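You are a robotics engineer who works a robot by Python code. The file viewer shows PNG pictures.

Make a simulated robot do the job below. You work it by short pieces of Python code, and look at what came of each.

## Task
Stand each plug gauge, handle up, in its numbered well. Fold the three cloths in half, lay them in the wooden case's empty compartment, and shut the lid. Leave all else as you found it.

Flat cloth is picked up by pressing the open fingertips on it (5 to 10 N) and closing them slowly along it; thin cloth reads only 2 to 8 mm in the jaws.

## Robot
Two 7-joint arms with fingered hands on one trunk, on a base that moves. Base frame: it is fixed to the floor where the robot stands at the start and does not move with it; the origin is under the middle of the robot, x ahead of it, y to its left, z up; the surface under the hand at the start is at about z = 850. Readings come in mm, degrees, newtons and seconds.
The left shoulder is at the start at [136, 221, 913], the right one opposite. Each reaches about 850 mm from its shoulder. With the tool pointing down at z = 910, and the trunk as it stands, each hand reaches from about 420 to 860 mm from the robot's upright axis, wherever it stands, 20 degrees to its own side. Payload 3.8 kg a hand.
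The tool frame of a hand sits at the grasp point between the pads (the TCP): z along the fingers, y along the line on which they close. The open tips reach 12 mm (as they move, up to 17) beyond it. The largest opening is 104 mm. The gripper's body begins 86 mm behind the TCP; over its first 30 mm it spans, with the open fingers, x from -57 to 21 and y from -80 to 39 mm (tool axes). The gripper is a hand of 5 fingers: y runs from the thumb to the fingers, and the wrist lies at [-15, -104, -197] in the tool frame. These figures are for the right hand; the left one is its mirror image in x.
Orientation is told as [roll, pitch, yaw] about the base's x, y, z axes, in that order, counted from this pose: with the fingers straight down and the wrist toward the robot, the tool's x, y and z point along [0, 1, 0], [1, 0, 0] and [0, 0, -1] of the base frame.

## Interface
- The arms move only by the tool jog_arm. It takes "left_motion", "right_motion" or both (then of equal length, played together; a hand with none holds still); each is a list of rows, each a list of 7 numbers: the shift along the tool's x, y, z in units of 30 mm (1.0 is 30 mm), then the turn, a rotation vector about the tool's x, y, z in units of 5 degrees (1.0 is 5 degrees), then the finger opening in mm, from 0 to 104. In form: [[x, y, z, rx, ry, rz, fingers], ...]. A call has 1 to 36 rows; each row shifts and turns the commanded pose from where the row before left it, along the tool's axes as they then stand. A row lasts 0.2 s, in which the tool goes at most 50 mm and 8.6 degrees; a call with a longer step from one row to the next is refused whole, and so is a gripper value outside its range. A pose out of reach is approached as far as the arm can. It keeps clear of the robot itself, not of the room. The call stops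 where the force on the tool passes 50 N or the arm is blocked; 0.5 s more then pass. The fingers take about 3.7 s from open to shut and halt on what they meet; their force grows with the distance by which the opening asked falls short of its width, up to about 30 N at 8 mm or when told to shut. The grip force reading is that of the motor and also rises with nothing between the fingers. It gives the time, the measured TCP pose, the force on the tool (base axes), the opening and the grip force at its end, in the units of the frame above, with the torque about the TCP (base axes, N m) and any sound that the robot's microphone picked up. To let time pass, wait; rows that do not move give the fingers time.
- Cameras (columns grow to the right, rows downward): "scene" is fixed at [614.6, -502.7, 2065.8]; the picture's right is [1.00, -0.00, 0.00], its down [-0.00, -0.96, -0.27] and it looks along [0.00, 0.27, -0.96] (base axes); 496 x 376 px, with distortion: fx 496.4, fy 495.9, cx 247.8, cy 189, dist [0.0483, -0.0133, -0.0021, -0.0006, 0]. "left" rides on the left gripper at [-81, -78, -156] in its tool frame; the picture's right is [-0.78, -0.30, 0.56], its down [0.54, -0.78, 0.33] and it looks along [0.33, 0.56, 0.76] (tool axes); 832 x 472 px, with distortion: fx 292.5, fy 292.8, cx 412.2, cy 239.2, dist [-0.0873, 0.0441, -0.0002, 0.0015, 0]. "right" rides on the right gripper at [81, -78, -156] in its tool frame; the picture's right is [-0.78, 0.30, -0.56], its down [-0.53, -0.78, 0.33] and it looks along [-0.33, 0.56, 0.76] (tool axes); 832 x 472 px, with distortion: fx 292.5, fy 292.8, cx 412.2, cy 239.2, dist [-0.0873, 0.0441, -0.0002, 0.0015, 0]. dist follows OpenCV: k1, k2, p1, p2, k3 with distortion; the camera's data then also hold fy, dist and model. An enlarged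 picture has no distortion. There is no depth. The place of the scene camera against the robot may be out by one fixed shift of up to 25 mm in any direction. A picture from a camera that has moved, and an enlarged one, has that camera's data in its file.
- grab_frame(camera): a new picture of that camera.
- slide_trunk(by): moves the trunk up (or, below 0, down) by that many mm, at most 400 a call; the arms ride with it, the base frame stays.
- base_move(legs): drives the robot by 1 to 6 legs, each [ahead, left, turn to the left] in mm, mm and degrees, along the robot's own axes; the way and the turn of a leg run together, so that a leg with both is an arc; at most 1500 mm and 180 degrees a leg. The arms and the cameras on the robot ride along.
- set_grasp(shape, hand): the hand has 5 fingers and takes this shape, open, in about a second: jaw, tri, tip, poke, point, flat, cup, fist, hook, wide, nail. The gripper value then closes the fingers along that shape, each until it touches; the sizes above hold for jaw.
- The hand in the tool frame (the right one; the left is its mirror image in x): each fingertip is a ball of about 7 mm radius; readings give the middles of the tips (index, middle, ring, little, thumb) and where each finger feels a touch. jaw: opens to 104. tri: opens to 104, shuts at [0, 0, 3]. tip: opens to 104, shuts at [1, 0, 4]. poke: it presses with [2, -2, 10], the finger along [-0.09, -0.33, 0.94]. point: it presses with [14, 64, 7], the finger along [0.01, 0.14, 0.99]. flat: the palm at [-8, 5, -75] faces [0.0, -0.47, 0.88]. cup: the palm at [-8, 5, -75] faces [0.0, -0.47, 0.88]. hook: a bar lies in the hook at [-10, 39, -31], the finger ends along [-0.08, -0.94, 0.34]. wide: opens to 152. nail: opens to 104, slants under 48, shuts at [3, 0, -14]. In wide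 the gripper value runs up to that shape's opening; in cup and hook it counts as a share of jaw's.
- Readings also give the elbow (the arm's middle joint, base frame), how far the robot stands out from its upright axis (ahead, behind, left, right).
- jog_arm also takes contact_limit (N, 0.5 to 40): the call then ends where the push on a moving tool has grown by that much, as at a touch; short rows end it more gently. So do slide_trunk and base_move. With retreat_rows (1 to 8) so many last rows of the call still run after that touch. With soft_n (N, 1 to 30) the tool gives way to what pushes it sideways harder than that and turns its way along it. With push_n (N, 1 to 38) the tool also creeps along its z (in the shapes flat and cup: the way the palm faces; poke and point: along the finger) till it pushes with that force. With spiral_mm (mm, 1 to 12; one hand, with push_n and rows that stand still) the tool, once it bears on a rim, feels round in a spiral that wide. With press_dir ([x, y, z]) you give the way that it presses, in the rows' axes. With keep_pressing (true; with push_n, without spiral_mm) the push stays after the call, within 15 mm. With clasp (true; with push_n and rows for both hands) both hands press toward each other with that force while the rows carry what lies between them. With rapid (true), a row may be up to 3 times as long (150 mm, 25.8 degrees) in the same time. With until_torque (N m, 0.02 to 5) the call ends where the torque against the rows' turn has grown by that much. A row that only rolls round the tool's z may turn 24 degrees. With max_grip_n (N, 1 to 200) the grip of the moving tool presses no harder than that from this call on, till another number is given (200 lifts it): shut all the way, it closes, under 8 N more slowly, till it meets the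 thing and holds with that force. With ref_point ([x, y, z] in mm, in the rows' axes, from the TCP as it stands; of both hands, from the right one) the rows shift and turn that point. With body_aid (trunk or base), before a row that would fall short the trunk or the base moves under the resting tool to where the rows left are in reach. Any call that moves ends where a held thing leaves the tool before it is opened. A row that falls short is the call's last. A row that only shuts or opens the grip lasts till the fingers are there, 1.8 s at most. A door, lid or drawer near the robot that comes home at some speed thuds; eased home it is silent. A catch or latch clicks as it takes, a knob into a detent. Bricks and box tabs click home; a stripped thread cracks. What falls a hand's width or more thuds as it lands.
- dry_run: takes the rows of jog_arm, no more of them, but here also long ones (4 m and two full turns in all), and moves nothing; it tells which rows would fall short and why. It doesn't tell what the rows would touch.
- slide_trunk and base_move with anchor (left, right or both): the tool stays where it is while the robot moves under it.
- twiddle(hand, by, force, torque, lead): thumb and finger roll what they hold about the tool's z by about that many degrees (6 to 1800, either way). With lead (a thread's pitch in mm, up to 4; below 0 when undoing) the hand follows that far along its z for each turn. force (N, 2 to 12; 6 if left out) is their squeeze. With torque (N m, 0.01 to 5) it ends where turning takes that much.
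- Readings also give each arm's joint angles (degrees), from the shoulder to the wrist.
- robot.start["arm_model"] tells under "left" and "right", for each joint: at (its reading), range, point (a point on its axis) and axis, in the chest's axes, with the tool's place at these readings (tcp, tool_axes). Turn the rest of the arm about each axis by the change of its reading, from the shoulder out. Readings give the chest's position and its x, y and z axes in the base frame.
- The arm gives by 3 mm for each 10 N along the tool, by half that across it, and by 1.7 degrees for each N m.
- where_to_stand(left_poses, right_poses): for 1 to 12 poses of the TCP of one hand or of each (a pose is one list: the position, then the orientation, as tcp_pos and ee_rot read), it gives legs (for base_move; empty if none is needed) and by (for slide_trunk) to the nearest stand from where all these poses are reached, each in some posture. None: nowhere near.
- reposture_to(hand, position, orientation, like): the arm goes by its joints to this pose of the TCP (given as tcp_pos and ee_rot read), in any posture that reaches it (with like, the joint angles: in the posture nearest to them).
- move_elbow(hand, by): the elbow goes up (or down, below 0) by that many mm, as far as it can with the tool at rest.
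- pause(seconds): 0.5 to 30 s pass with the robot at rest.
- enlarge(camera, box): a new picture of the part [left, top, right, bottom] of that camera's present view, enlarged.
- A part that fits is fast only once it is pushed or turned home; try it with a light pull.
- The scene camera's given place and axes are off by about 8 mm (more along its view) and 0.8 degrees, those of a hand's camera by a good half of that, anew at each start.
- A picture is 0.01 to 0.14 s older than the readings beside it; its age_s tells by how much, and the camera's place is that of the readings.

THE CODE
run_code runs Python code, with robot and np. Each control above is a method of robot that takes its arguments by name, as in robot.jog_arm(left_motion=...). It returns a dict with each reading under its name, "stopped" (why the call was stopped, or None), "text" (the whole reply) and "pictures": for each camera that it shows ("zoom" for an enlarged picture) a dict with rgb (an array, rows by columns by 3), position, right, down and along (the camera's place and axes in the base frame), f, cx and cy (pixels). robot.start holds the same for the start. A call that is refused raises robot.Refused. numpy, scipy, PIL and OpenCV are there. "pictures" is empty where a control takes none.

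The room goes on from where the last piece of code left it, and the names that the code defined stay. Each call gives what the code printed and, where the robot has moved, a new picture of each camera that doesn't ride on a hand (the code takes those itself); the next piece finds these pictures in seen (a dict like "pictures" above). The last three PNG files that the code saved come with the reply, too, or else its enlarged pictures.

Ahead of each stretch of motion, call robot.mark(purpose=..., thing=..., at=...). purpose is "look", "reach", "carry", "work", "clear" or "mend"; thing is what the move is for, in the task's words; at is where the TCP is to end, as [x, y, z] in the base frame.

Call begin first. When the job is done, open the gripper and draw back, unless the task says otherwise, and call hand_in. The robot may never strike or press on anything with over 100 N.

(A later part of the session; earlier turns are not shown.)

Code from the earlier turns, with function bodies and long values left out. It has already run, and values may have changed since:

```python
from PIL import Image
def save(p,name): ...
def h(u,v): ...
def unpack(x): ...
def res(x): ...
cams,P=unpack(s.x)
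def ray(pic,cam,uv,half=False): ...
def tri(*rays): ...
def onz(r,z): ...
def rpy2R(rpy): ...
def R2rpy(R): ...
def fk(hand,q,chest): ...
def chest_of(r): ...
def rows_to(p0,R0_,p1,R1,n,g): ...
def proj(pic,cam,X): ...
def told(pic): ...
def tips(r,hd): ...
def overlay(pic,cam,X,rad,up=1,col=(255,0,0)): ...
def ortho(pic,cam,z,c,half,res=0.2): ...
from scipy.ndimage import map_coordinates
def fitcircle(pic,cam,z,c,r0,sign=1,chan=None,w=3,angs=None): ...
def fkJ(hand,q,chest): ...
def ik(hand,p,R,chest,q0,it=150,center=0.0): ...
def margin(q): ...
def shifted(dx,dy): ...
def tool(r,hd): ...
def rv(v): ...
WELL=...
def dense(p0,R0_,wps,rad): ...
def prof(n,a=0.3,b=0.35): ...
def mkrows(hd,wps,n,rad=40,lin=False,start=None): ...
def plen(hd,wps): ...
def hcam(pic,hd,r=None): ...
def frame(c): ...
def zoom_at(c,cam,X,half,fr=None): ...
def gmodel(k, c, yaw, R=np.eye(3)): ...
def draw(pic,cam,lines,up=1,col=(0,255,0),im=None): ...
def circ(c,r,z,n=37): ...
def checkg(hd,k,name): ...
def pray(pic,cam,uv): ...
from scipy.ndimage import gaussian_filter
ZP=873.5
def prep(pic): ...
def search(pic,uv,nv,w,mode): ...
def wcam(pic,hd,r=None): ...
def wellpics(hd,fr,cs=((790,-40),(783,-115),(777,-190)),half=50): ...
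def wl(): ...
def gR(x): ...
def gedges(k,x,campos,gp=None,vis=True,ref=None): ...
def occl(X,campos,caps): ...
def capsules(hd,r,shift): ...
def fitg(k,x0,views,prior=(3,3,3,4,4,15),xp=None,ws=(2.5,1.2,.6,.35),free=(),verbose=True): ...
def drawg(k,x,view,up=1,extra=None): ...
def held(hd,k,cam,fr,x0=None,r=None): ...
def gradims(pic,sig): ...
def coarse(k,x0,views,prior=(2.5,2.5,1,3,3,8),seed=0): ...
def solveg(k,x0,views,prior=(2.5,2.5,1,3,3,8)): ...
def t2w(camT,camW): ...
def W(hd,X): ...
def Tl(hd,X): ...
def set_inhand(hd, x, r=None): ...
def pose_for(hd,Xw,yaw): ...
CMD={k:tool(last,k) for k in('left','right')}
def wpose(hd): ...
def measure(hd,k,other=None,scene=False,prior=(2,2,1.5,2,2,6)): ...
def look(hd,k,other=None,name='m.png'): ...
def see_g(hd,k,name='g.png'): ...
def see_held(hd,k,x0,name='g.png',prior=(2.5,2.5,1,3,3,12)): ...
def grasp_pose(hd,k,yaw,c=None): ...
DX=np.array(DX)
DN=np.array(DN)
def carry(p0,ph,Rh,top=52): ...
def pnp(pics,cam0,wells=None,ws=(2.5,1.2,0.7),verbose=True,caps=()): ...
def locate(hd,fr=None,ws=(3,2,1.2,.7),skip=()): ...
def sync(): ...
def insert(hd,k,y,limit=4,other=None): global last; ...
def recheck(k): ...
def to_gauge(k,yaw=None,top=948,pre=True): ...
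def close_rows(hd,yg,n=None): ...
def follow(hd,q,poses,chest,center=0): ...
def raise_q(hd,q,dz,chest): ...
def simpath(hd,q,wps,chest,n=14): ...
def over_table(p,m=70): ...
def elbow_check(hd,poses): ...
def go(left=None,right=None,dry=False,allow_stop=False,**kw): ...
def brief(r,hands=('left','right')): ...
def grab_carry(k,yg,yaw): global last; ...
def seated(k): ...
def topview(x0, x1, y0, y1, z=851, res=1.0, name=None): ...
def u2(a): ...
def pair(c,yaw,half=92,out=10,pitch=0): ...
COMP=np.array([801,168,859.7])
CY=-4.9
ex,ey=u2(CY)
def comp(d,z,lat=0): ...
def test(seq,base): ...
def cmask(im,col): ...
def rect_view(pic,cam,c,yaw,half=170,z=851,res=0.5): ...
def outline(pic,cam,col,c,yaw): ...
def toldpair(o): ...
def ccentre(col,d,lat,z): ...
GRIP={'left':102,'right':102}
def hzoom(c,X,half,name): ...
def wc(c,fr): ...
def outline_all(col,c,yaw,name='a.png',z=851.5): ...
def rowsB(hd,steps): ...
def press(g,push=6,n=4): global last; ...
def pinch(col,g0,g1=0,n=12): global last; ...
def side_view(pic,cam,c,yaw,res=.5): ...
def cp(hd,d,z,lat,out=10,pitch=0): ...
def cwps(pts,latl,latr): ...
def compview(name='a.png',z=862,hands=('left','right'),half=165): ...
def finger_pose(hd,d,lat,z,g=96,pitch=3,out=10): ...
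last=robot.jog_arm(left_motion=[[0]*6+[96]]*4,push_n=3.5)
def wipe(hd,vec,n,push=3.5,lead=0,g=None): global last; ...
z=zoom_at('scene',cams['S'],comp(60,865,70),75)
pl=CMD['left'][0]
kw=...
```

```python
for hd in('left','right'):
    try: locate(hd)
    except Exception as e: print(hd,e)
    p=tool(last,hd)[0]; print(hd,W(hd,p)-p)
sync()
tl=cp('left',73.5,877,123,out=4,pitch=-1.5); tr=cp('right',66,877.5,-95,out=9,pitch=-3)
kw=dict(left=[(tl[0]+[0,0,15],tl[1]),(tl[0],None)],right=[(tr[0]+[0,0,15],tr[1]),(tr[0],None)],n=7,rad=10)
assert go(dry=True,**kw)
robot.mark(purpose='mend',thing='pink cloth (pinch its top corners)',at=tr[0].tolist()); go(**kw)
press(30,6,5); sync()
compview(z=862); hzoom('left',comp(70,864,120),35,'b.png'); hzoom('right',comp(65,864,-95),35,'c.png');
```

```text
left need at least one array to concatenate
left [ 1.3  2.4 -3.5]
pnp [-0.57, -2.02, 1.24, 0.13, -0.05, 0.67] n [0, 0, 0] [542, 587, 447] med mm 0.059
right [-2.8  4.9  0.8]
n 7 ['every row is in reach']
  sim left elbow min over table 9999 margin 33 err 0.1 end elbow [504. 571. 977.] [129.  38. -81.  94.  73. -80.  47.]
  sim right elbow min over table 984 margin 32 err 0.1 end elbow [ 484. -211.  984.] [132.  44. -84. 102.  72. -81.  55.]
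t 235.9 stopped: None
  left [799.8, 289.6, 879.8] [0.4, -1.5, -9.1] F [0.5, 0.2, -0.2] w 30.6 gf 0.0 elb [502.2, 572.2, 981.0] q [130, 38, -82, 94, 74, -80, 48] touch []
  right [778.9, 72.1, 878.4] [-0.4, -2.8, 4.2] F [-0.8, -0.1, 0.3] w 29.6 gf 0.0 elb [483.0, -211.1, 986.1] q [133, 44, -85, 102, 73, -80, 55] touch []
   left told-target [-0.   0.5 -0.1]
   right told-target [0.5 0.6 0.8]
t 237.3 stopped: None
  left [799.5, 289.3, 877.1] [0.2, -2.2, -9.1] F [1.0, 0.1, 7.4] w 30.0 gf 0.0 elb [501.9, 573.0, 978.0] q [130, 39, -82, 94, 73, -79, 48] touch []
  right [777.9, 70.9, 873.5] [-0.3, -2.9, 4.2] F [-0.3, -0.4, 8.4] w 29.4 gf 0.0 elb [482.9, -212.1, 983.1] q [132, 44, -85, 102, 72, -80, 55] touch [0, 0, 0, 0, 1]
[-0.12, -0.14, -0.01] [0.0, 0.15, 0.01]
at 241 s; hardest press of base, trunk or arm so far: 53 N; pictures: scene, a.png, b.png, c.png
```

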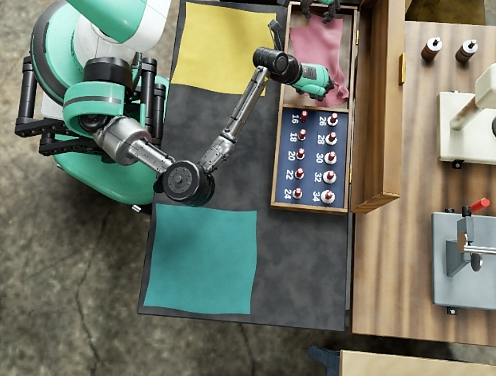

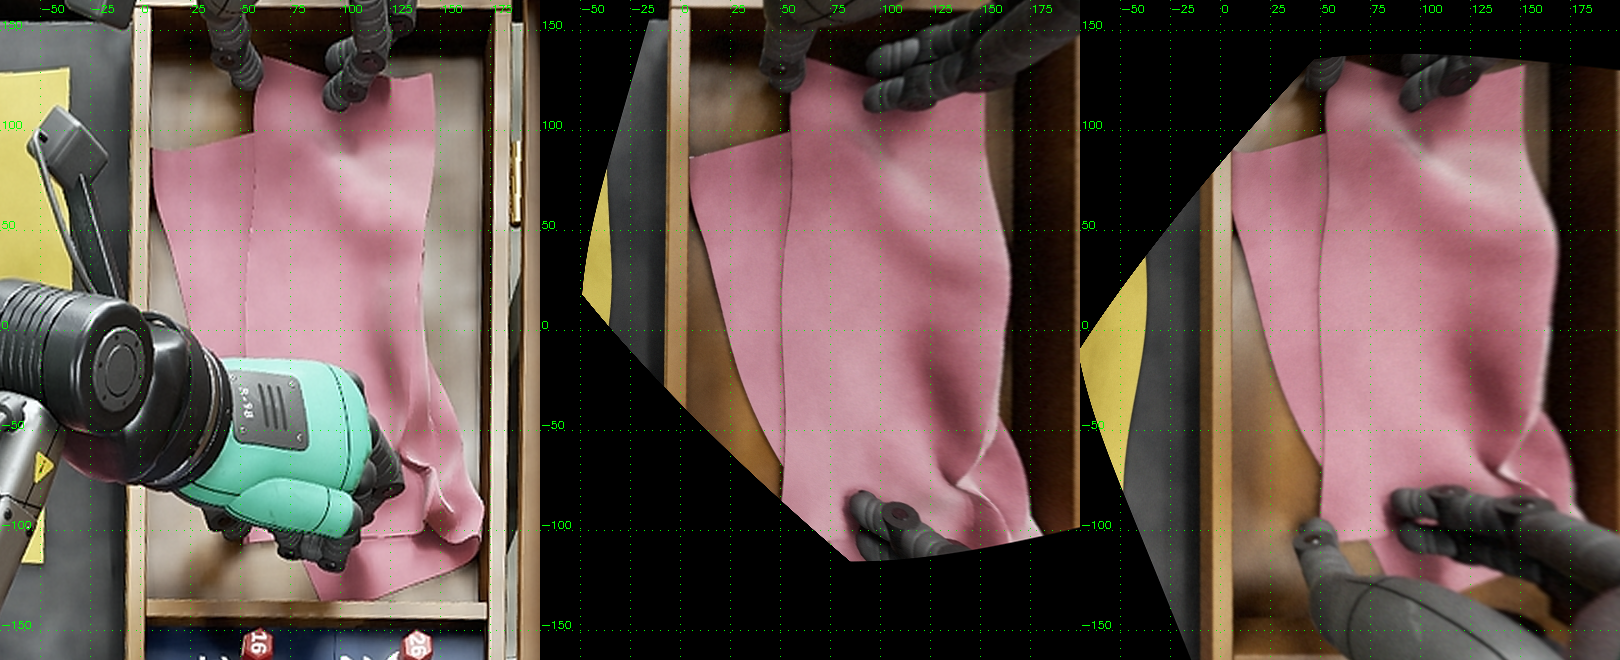

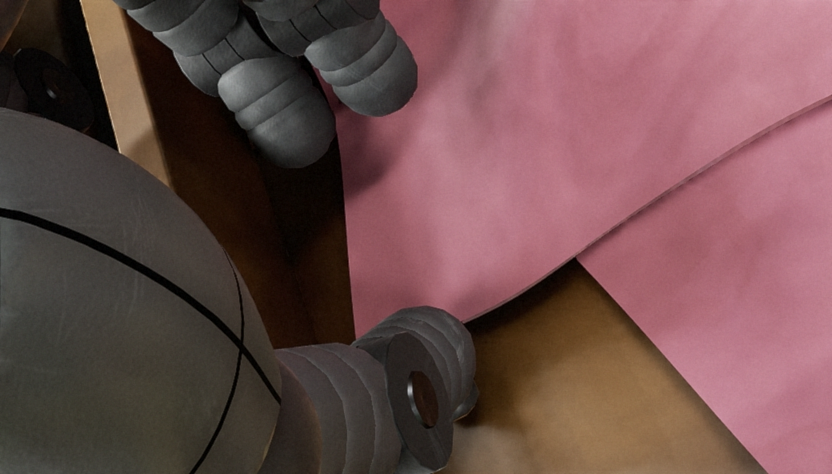

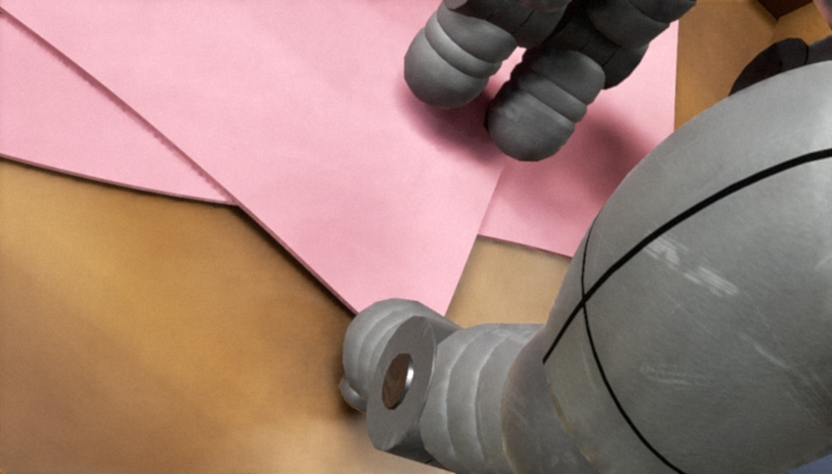

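```python
def scoop_rows(dp,g0=30,n=8,adv=16.0,dp2=-1.5):
    rows=[[0,0,0,dp/5,0,0,g0],[0,0,0,0,0,0,g0]]
    for g in np.linspace(g0,0,n+1)[1:]: rows.append([0,adv/n/30,0,dp2/n/5,0,0,float(g)])
    return rows+[[0]*7]
last=robot.jog_arm(left_motion=scoop_rows(-2.2),right_motion=scoop_rows(1.2),push_n=6); GRIP.update(left=0,right=0); sync(); brief(last)
print(last['left_fingertips'],last['right_fingertips'],last['left_wrist_torque'],last['right_wrist_torque'])
compview(z=862); hzoom('left',comp(85,866,120),35,'b.png'); hzoom('right',comp(78,866,-95),35,'c.png');
```

```text
t 247.6 stopped: None
  left [814.9, 285.8, 876.0] [-0.2, -5.5, -9.3] F [-1.0, -1.5, 8.4] w 5.5 gf 29.7 elb [503.2, 571.9, 973.9] q [129, 38, -82, 94, 70, -76, 48] touch []
  right [794.6, 72.9, 869.1] [-0.4, -3.3, 4.1] F [0.1, 1.1, 2.6] w 1.0 gf 29.6 elb [489.0, -205.1, 980.9] q [131, 43, -85, 99, 71, -79, 54] touch []
[[-6.0, 8.5, 3.3], [11.2, 4.9, 2.1], [25.2, -3.4, -66.6], [37.0, -4.7, -71.4], [0.9, 0.5, -1.2]] [[9.2, -2.2, -0.6], [-10.3, -5.1, -4.0], [-24.9, -4.6, -65.5], [-37.4, -5.7, -69.9], [2.5, 18.3, -9.9]] [-0.11, -0.01, -0.04] [0.03, -0.06, -0.02]
at 248 s; hardest press of base, trunk or arm so far: 53 N; pictures: scene, a.png, b.png, c.png
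```

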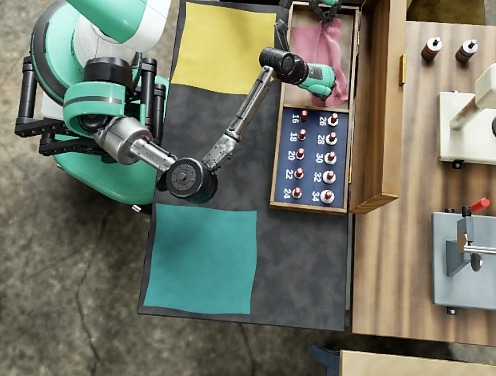

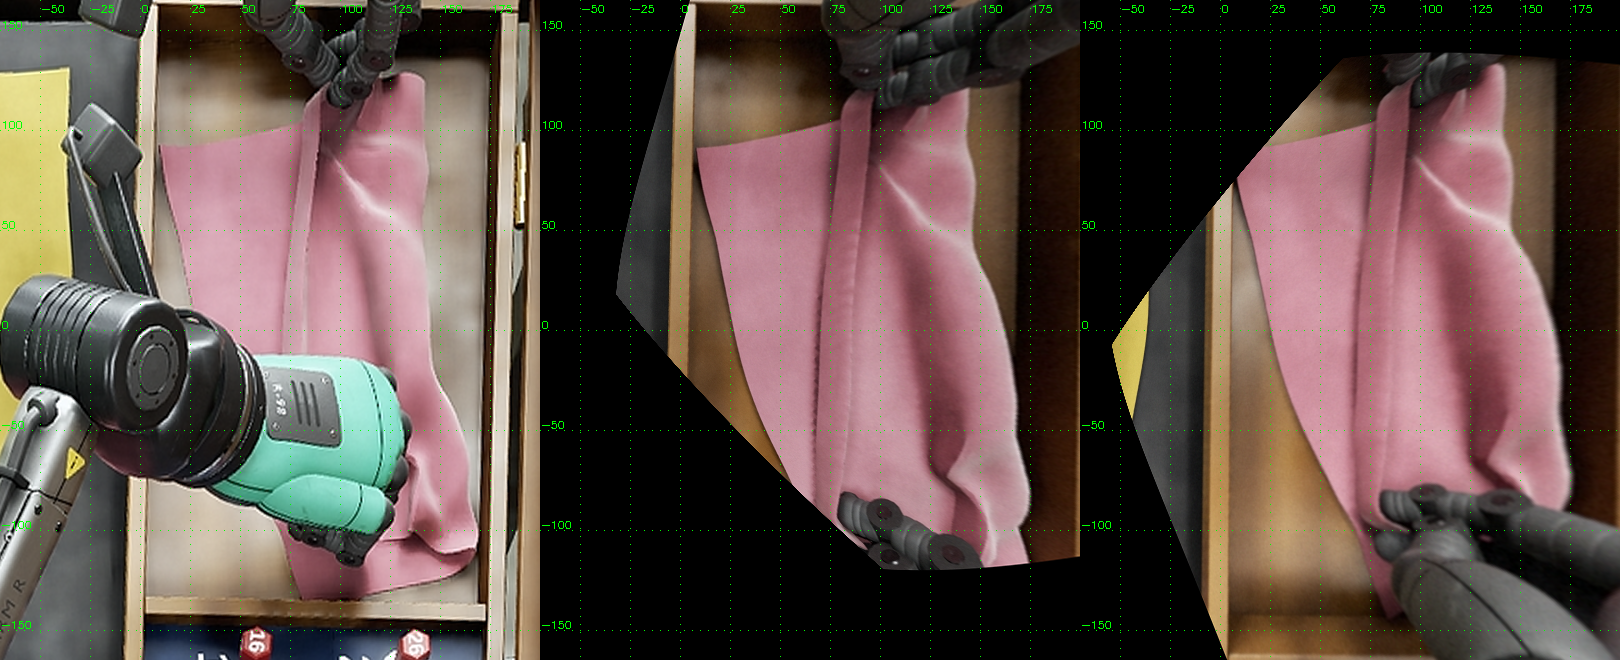

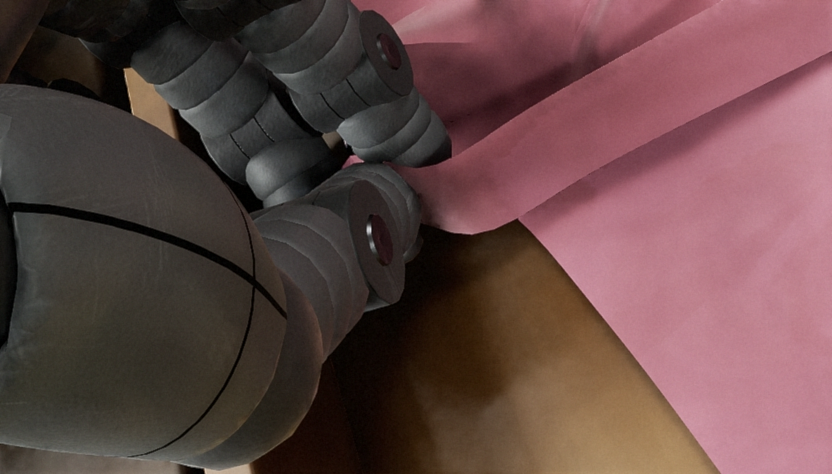

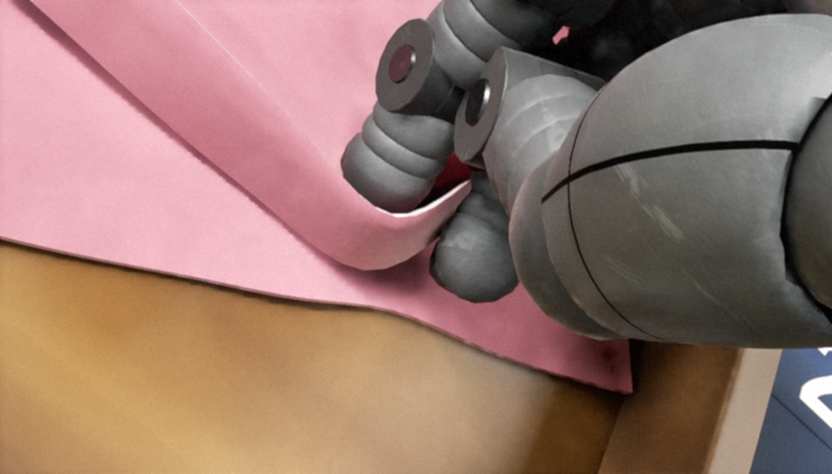

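```python
WELL0=dict(WELL); DX0=DX.copy(); DN0=DN.copy(); COMP0=np.array([801,168,859.7]); CY0=-4.9
def fit_case():
    global WELL,DX,DN,COMP,CY,ex,ey,CASE
    pics=[zoom_at('scene',cams['S'],np.r_[c,ZP],50) for c in((775,-35),(768,-112),(762,-190))]
    piv=np.array([785,-110,ZP]); X0=DX0[:,:3]
    def mv(x,X): return (X-piv)@rv([0,0,x[2]]).T+piv+[x[0],x[1],0]
    def score(x,sig):
        s=0
        for p in pics:
            key='_r%g'%sig
            if key not in p:
                im=p['rgb'].astype(float); p[key]=gaussian_filter(np.clip(im.min(2)-150,0,80),sig*p['f']/1270)
            uv=proj(p,cams['S'],mv(x,X0+DN0*0.7))[0]; s+=map_coordinates(p[key],[uv[:,1],uv[:,0]],order=1).sum()
            uv=proj(p,cams['S'],mv(x,X0-DN0*0.7))[0]; s-=map_coordinates(p[key],[uv[:,1],uv[:,0]],order=1).sum()*(0.9 if sig<1 else 0)
        return -s
    from scipy.optimize import minimize
    best=min(((score(np.array([a,b,c]),1.5),(a,b,c)) for a in np.arange(-12,13,2) for b in np.arange(-8,9,2) for c in np.arange(-4,4.1,1)))[1]
    x=np.array(best,float)
    for sig in(1.5,.5): x=minimize(score,x,args=(sig,),method='Nelder-Mead',options=dict(initial_simplex=x+np.r_[np.zeros((1,3)),np.diag([1,1,.4])],xatol=.02,fatol=1)).x
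    CASE=lambda X,x=x:mv(x,np.array(X,float))
    WELL={k:tuple(CASE(np.r_[v,ZP])[:2]) for k,v in WELL0.items()}; DX=np.c_[CASE(X0),DX0[:,3]]; DN=DN0@rv([0,0,x[2]]).T
    COMP=CASE(COMP0); CY=CY0+x[2]; ex,ey=u2(CY); print('case moved by',x.round(2),'compartment',COMP,CY)
fit_case(); locate('right'); p=tool(last,'right')[0]; print(W('right',p)-p)
pl=CMD['left'][0];pr=CMD['right'][0]
kw=dict(left=[(pl+[-8,0,65],None)],right=[(pr+[0,0,70],None)],n=7)
assert go(dry=True,**kw)
robot.mark(purpose='mend',thing='pink cloth (lift it by the top corners)',at=(pr+[0,0,70]).tolist()); go(allow_stop=True,**kw); print(last['left_fingertips'],last['right_fingertips'])
save(frame('left'),'b.png'); save(frame('right'),'c.png'); compview(z=862);
```

```text
case moved by [-1.6 -0.1 -1.3] compartment [805.5 167.5 859.7] -6.166215821265972
pnp [2.44, 1.61, -0.02, 0.07, -0.02, -0.64] n [0, 0, 0] [268, 234, 100] med mm 0.055
[-0.9  5.1  0.7]
n 7 ['every row is in reach']
  sim left elbow min over table 9999 margin 34 err 0.1 end elbow [ 502.  562. 1001.] [134.  36. -79.  89.  75. -81.  45.]
  sim right elbow min over table 981 margin 31 err 0.1 end elbow [ 491. -189. 1008.] [137.  39. -82.  92.  76. -84.  49.]
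t 249.1 stopped: stopped in row 1 (right hand): the held thing left the tool; the commanded pose is now the measured one
  left [815.6, 286.9, 877.6] [0.0, -5.1, -9.2] F [0.1, -0.1, 0.5] w 1.7 gf 30.3 elb [504.1, 572.0, 975.1] q [129, 38, -82, 94, 70, -76, 48] touch []
  right [794.3, 72.6, 872.0] [-0.5, -3.2, 4.0] F [-0.6, -0.3, -0.1] w 0.0 gf 30.0 elb [489.1, -204.9, 981.9] q [132, 43, -85, 99, 71, -79, 54] touch []
   left told-target [  8.7   1.1 -63. ]
   right told-target [ -0.3  -0.3 -66.7]
[[-7.9, 7.5, 3.4], [8.7, 5.5, 2.0], [25.2, -3.4, -66.6], [37.0, -4.7, -71.4], [0.4, -0.4, -0.7]] [[6.3, -0.6, 0.0], [-9.7, -7.1, -4.9], [-24.9, -4.6, -65.5], [-37.4, -5.7, -69.9], [0.9, 20.9, -10.6]]
at 249 s; hardest press of base, trunk or arm so far: 53 N; pictures: scene, b.png, c.png, a.png
```

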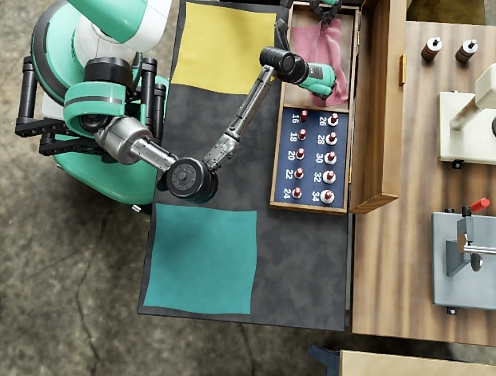

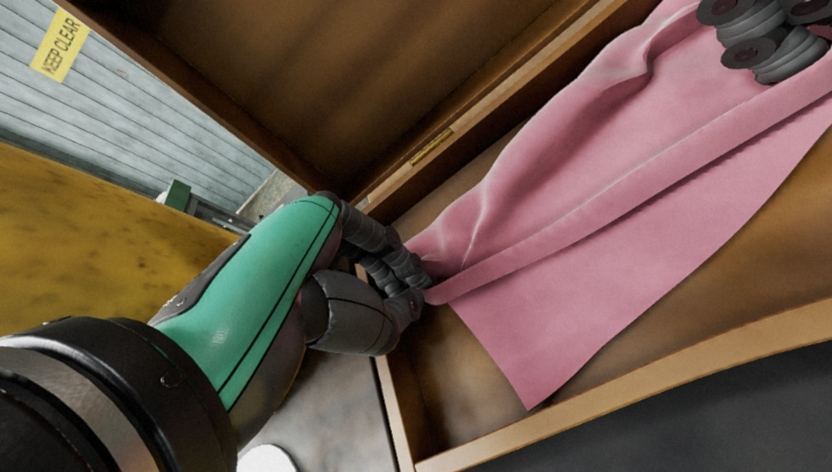

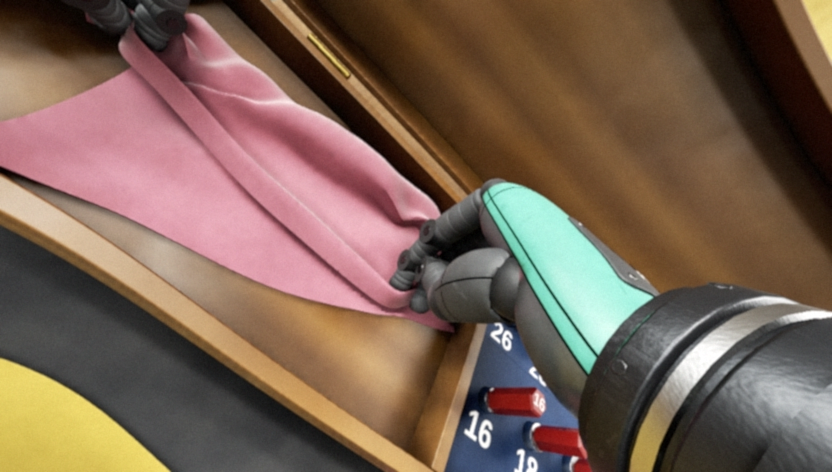

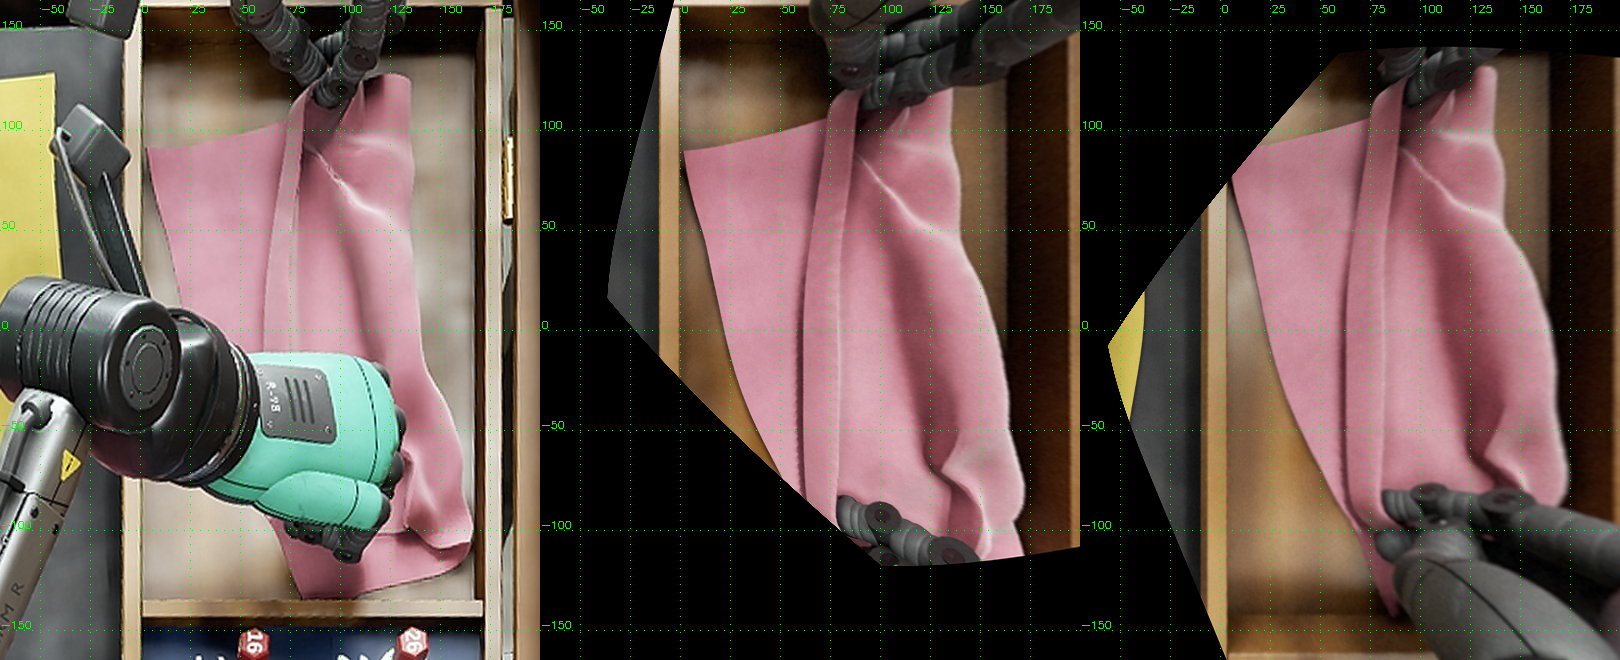

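```python
sync(); pl=CMD['left'][0];pr=CMD['right'][0]
kw=dict(left=[(pl+[-8,0,60],None)],right=[(pr+[0,0,62],None)],n=8)
go(allow_stop=True,**kw); print(last['left_fingertips'],last['right_fingertips'])
save(frame('left'),'b.png'); save(frame('right'),'c.png'); compview(z=862);
```

```text
t 251.0 stopped: None
  left [807.4, 287.6, 936.4] [0.1, -5.1, -9.3] F [0.3, 0.0, -0.2] w 1.7 gf 29.9 elb [504.1, 561.9, 996.0] q [133, 36, -78, 90, 74, -82, 45] touch []
  right [794.9, 72.2, 933.3] [-0.4, -3.2, 4.0] F [-0.1, -0.1, -0.2] w 0.0 gf 30.1 elb [491.9, -190.9, 1003.0] q [136, 39, -81, 92, 75, -85, 49] touch []
   left told-target [-0.2  0.7 -0.8]
   right told-target [ 0.6 -0.4 -0.3]
[[-7.9, 7.5, 3.4], [8.7, 5.5, 2.0], [25.2, -3.4, -66.6], [37.0, -4.7, -71.4], [0.4, -0.4, -0.7]] [[6.3, -0.6, 0.0], [-9.7, -7.1, -4.9], [-24.9, -4.6, -65.5], [-37.4, -5.7, -69.9], [0.9, 20.9, -10.6]]
at 251 s; hardest press of base, trunk or arm so far: 53 N; pictures: scene, b.png, c.png, a.png
```

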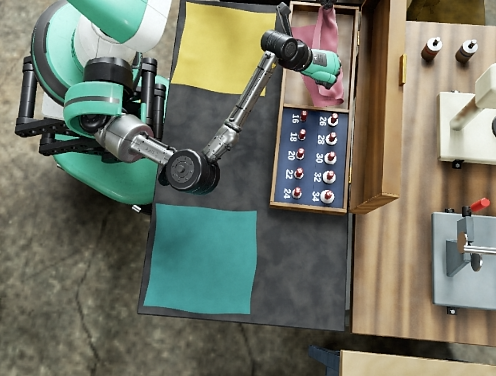

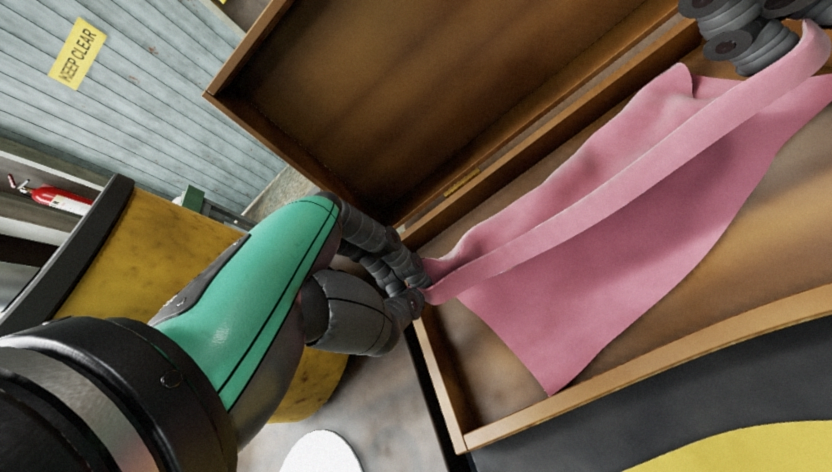

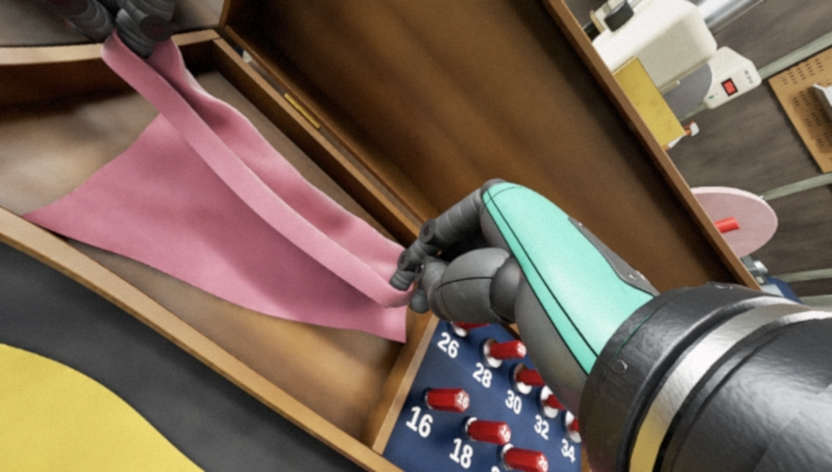

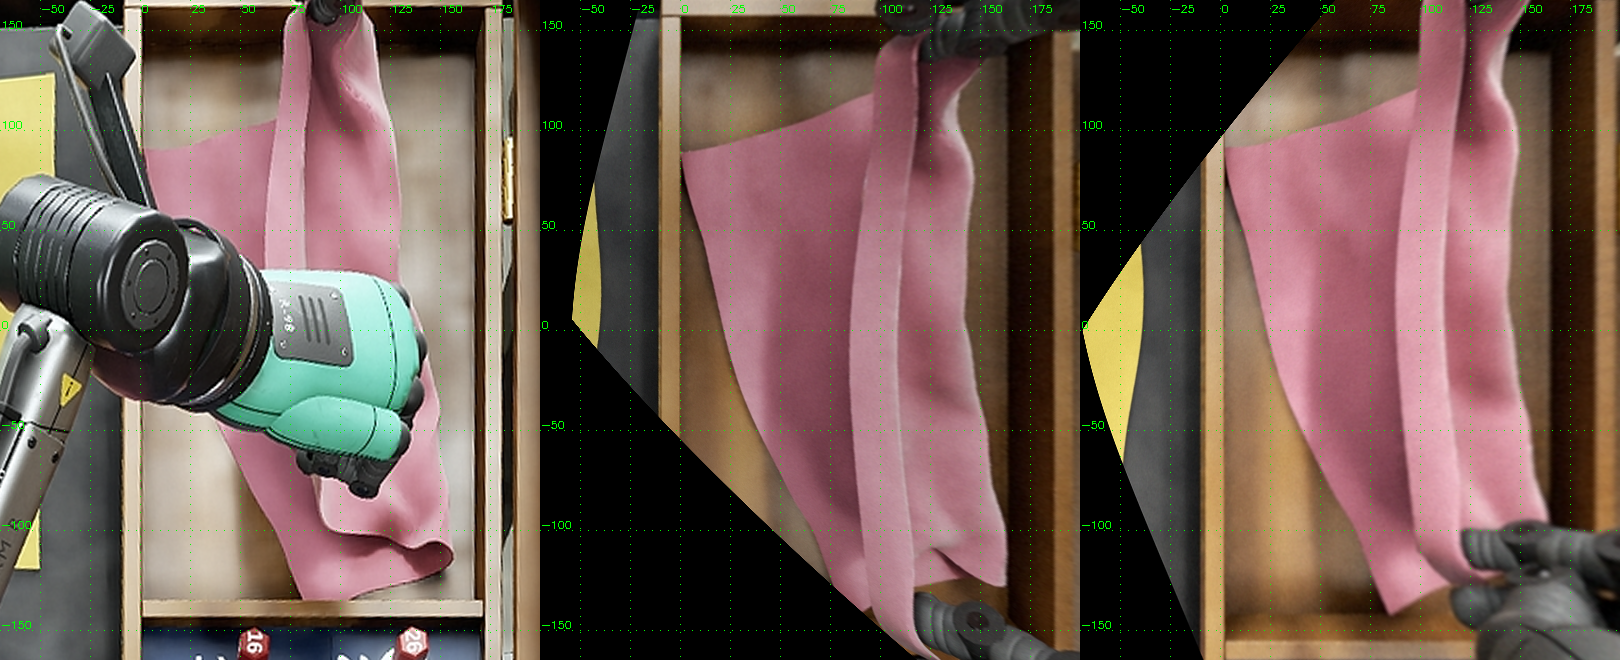

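```python
def both(pts,latl=111,latr=-115,out=7):
    return dict(left=[cp('left',d,z,latl,out,pi) for d,z,pi in pts],right=[cp('right',d,z,latr,out,pi) for d,z,pi in pts])
sync()
# offline check of the whole fold
for hd in('left','right'):
    w=both([(60,1020,-10),(25,1108,-20),(90,1040,-12),(152,978,-5),(100,965,-5),(55,925,-5),(40,888,-5)])[hd]
    elbow_check(hd,mkrows(hd,w,30,20)[1])
kw=dict(**both([(62,1020,-10),(25,1108,-20)]),v=18)
assert go(dry=True,**kw)
robot.mark(purpose='mend',thing='pink cloth (hang it straight)',at=comp(25,1108,-115).tolist()); go(allow_stop=True,**kw)
save(frame('left'),'b.png'); save(frame('right'),'c.png'); compview(z=862);
```

```text
sim left elbow min over table 9999 margin 23 err 0.2 end elbow [493. 587. 975.] [129.  42. -79. 102.  72. -79.  48.]
  sim right elbow min over table 982 margin 19 err 0.2 end elbow [ 466. -231.  982.] [133.  49. -82. 110.  71. -85.  60.]
n 12 ['every row is in reach']
  sim left elbow min over table 9999 margin 23 err 0.2 end elbow [ 477.  557. 1058.] [147.  35. -70.  88.  75. -87.  40.]
  sim right elbow min over table 1004 margin 18 err 0.1 end elbow [ 455. -194. 1065.] [152.  40. -74.  94.  73. -94.  49.]
t 254.0 stopped: None
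  left [755.6, 281.4, 1110.7] [2.5, -20.0, -13.5] F [-0.1, -0.2, -0.4] w 0.0 gf 30.1 elb [476.0, 557.1, 1059.0] q [148, 35, -70, 89, 75, -87, 41] touch []
  right [736.2, 55.8, 1108.9] [-2.8, -19.8, 1.3] F [-0.9, 0.0, -0.3] w 0.0 gf 3.6 elb [454.9, -193.9, 1066.9] q [152, 40, -74, 94, 74, -94, 49] touch []
   left told-target [-0.3  0.1  0.2]
   right told-target [-0.5  0.7  0.5]
at 255 s; hardest press of base, trunk or arm so far: 53 N; pictures: scene, b.png, c.png, a.png
```

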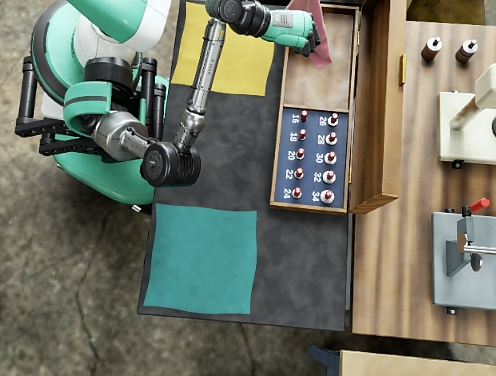

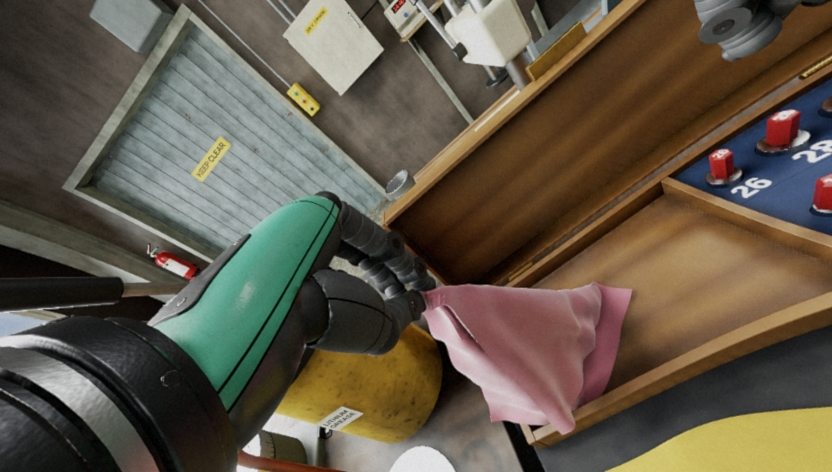

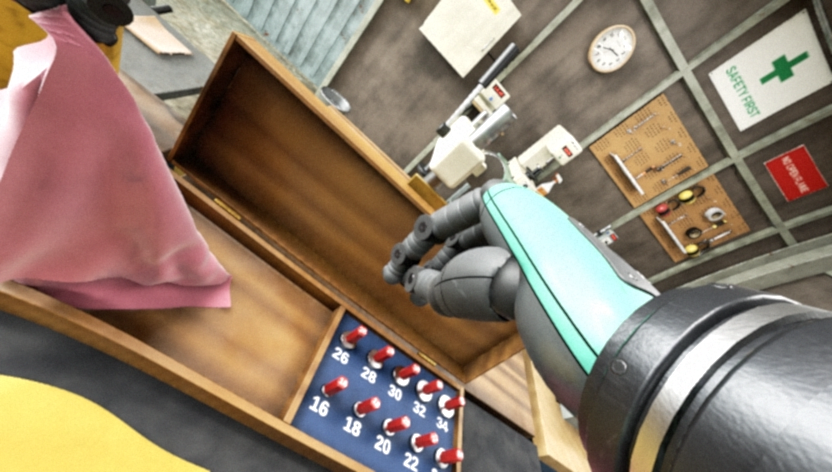

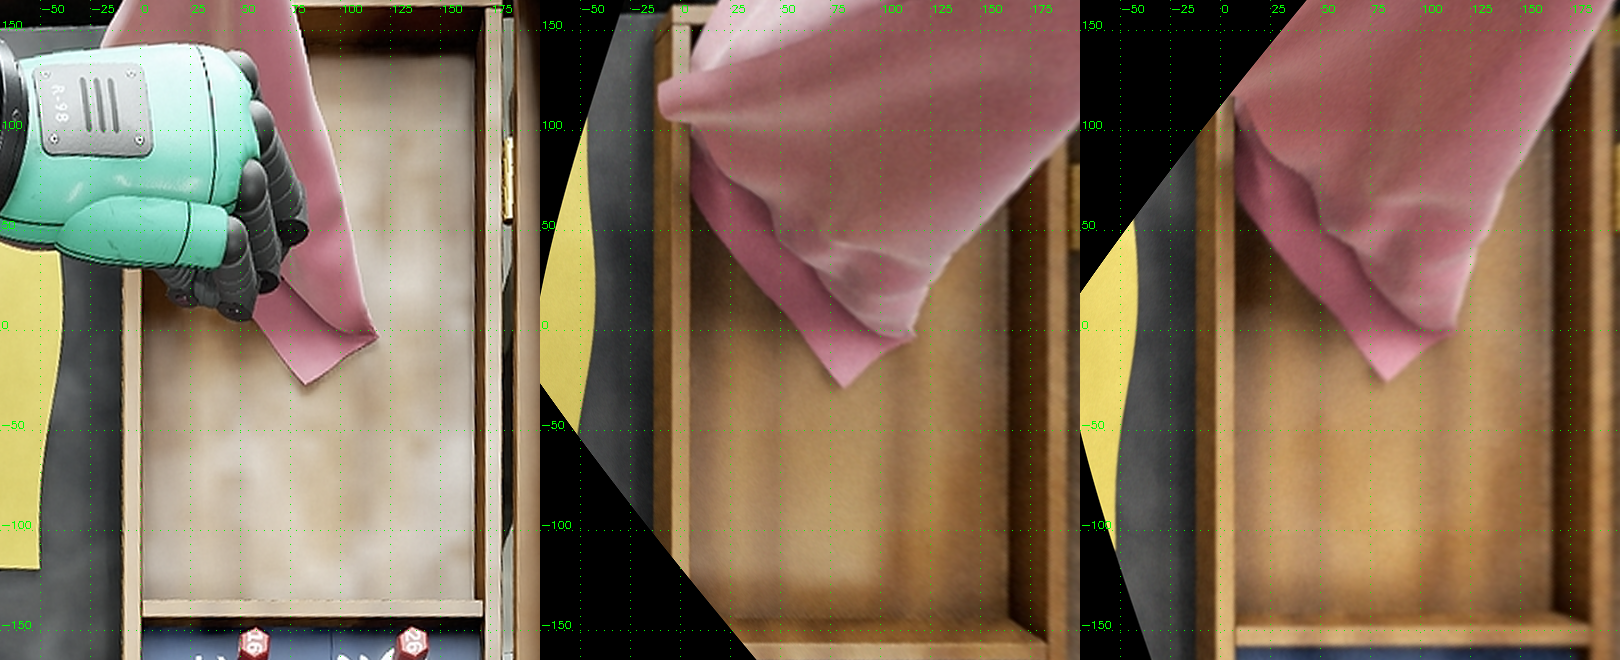

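```python
print(last['left_fingertips'],last['right_fingertips'])
zl_,cl_=hzoom('left',comp(20,900,130),80,'a.png'); zr_,cr_=hzoom('right',comp(10,930,130),110,'b.png')
zs_=zoom_at('scene',cams['S'],comp(20,900,110),110); Image.fromarray(zs_['rgb']).resize((992,750),Image.LANCZOS).save('c.png')
```

```text
[[-9.7, 4.1, 3.7], [10.1, 4.1, 2.0], [25.2, -3.4, -66.6], [37.0, -4.7, -71.4], [0.4, -1.1, 0.2]] [[12.4, 2.8, 1.5], [-9.9, -0.6, 0.8], [-24.9, -5.6, -60.4], [-37.2, -8.1, -65.3], [1.1, 9.1, -0.1]]
at 255 s; hardest press of base, trunk or arm so far: 53 N; pictures: a.png, b.png, c.png
```

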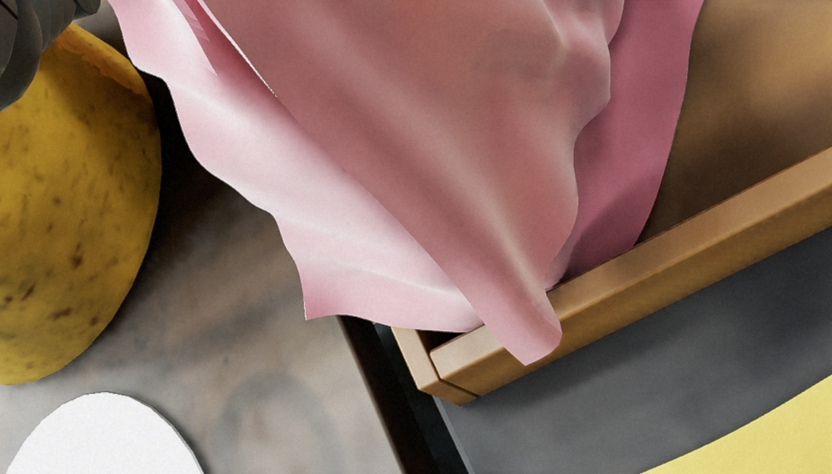

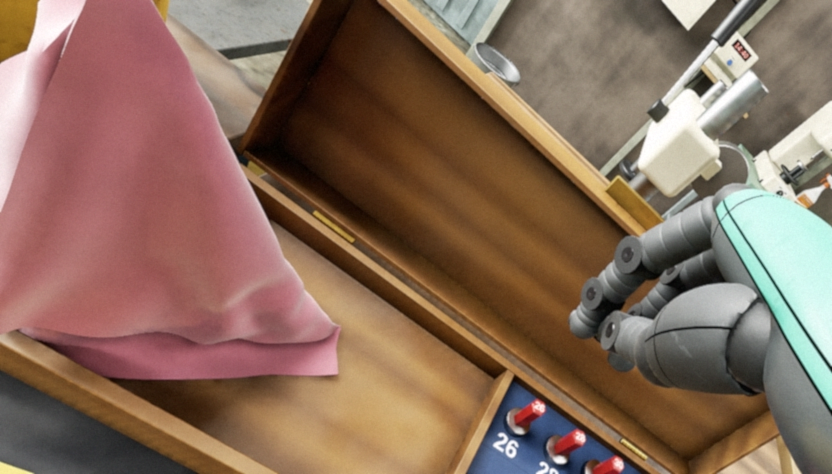

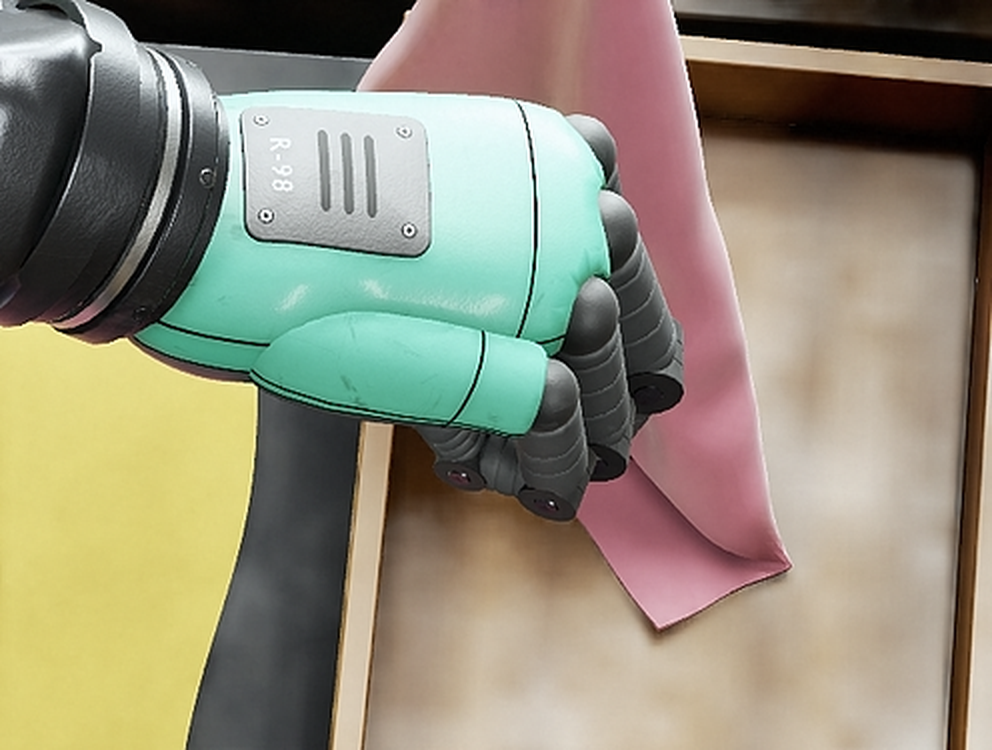

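```python
def side_R(yaw,down):
    zz=np.array([np.cos(np.radians(yaw))*np.cos(np.radians(down)),np.sin(np.radians(yaw))*np.cos(np.radians(down)),-np.sin(np.radians(down))])
    yy=np.array([np.sin(np.radians(yaw)),-np.cos(np.radians(yaw)),0]); return np.c_[np.cross(yy,zz),yy,zz]
print('NR',tri(pray(zl_,cl_,(528,366)),pray(frame('right'),cr_,(0,281))), onz(pray(zl_,cl_,(528,366)),884), onz(pray(zl_,cl_,(305,319)),884))
sync()
for yaw in(0,25,50,75,100):
    w=[([700,60,990],side_R(yaw,30)),([735,150,935],None)]
    print(yaw); elbow_check('right',mkrows('right',w,20,20)[1])
for z,pi in((1170,-30),(1200,-40)):
    elbow_check('left',mkrows('left',[cp('left',15,z,30,15,pi)],10)[1])
```

```text
NR (array([734.5, 298.9, 849.8]), [8.0, 8.0]) [717.  294.7 884. ] [766.8 358.2 884. ]
0
  sim right elbow min over table 1036 margin 0 err 71.1 end elbow [ 528.  -73. 1036.] [ 141.   14.  -95.  107.   55. -115.  172.]
25
  sim right elbow min over table 992 margin 7 err 0.2 end elbow [ 516. -159.  992.] [ 132.   32.  -85.  123.   42. -108.  165.]
50
  sim right elbow min over table 957 margin 9 err 0.2 end elbow [ 469. -235.  957.] [126.  50. -79. 130.  43. -79. 145.]
75
  sim right elbow min over table 932 margin 17 err 0.1 end elbow [ 429. -270.  932.] [118.  61. -73. 125.  62. -49. 113.]
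100
  sim right elbow min over table 917 margin 18 err 0.2 end elbow [ 440. -263.  917.] [112.  58. -68. 108. 106. -43.  58.]
  sim left elbow min over table 9999 margin 17 err 0.2 end elbow [ 479.  509. 1092.] [153.  25. -69.  84.  72. -83.  38.]
  sim left elbow min over table 9999 margin 16 err 0.1 end elbow [ 473.  519. 1093.] [154.  27. -69.  88.  65. -78.  40.]
at 255 s; hardest press of base, trunk or arm so far: 53 N; pictures: none, as the robot has not moved
```

```python
import inspect
fs=frame('scene'); Image.fromarray(fs['rgb']).resize((992,752),Image.LANCZOS).save('a.png')
fr=frame('right'); fl=frame('left')
Image.fromarray(np.vstack([fl['rgb'],fr['rgb']])).save('b.png')
z=zoom_at('scene',cams['S'],np.array([770,260,950.]),200); Image.fromarray(z['rgb']).save('c.png')
print(z['rgb'].shape)
brief(last)
```

```text
(375, 496, 3)
t 254.0 stopped: None
  left [755.6, 281.4, 1110.7] [2.5, -20.0, -13.5] F [-0.1, -0.2, -0.4] w 0.0 gf 30.1 elb [476.0, 557.1, 1059.0] q [148, 35, -70, 89, 75, -87, 41] touch []
  right [736.2, 55.8, 1108.9] [-2.8, -19.8, 1.3] F [-0.9, 0.0, -0.3] w 0.0 gf 3.6 elb [454.9, -193.9, 1066.9] q [152, 40, -74, 94, 74, -94, 49] touch []
at 255 s; hardest press of base, trunk or arm so far: 53 N; pictures: a.png, b.png, c.png
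```

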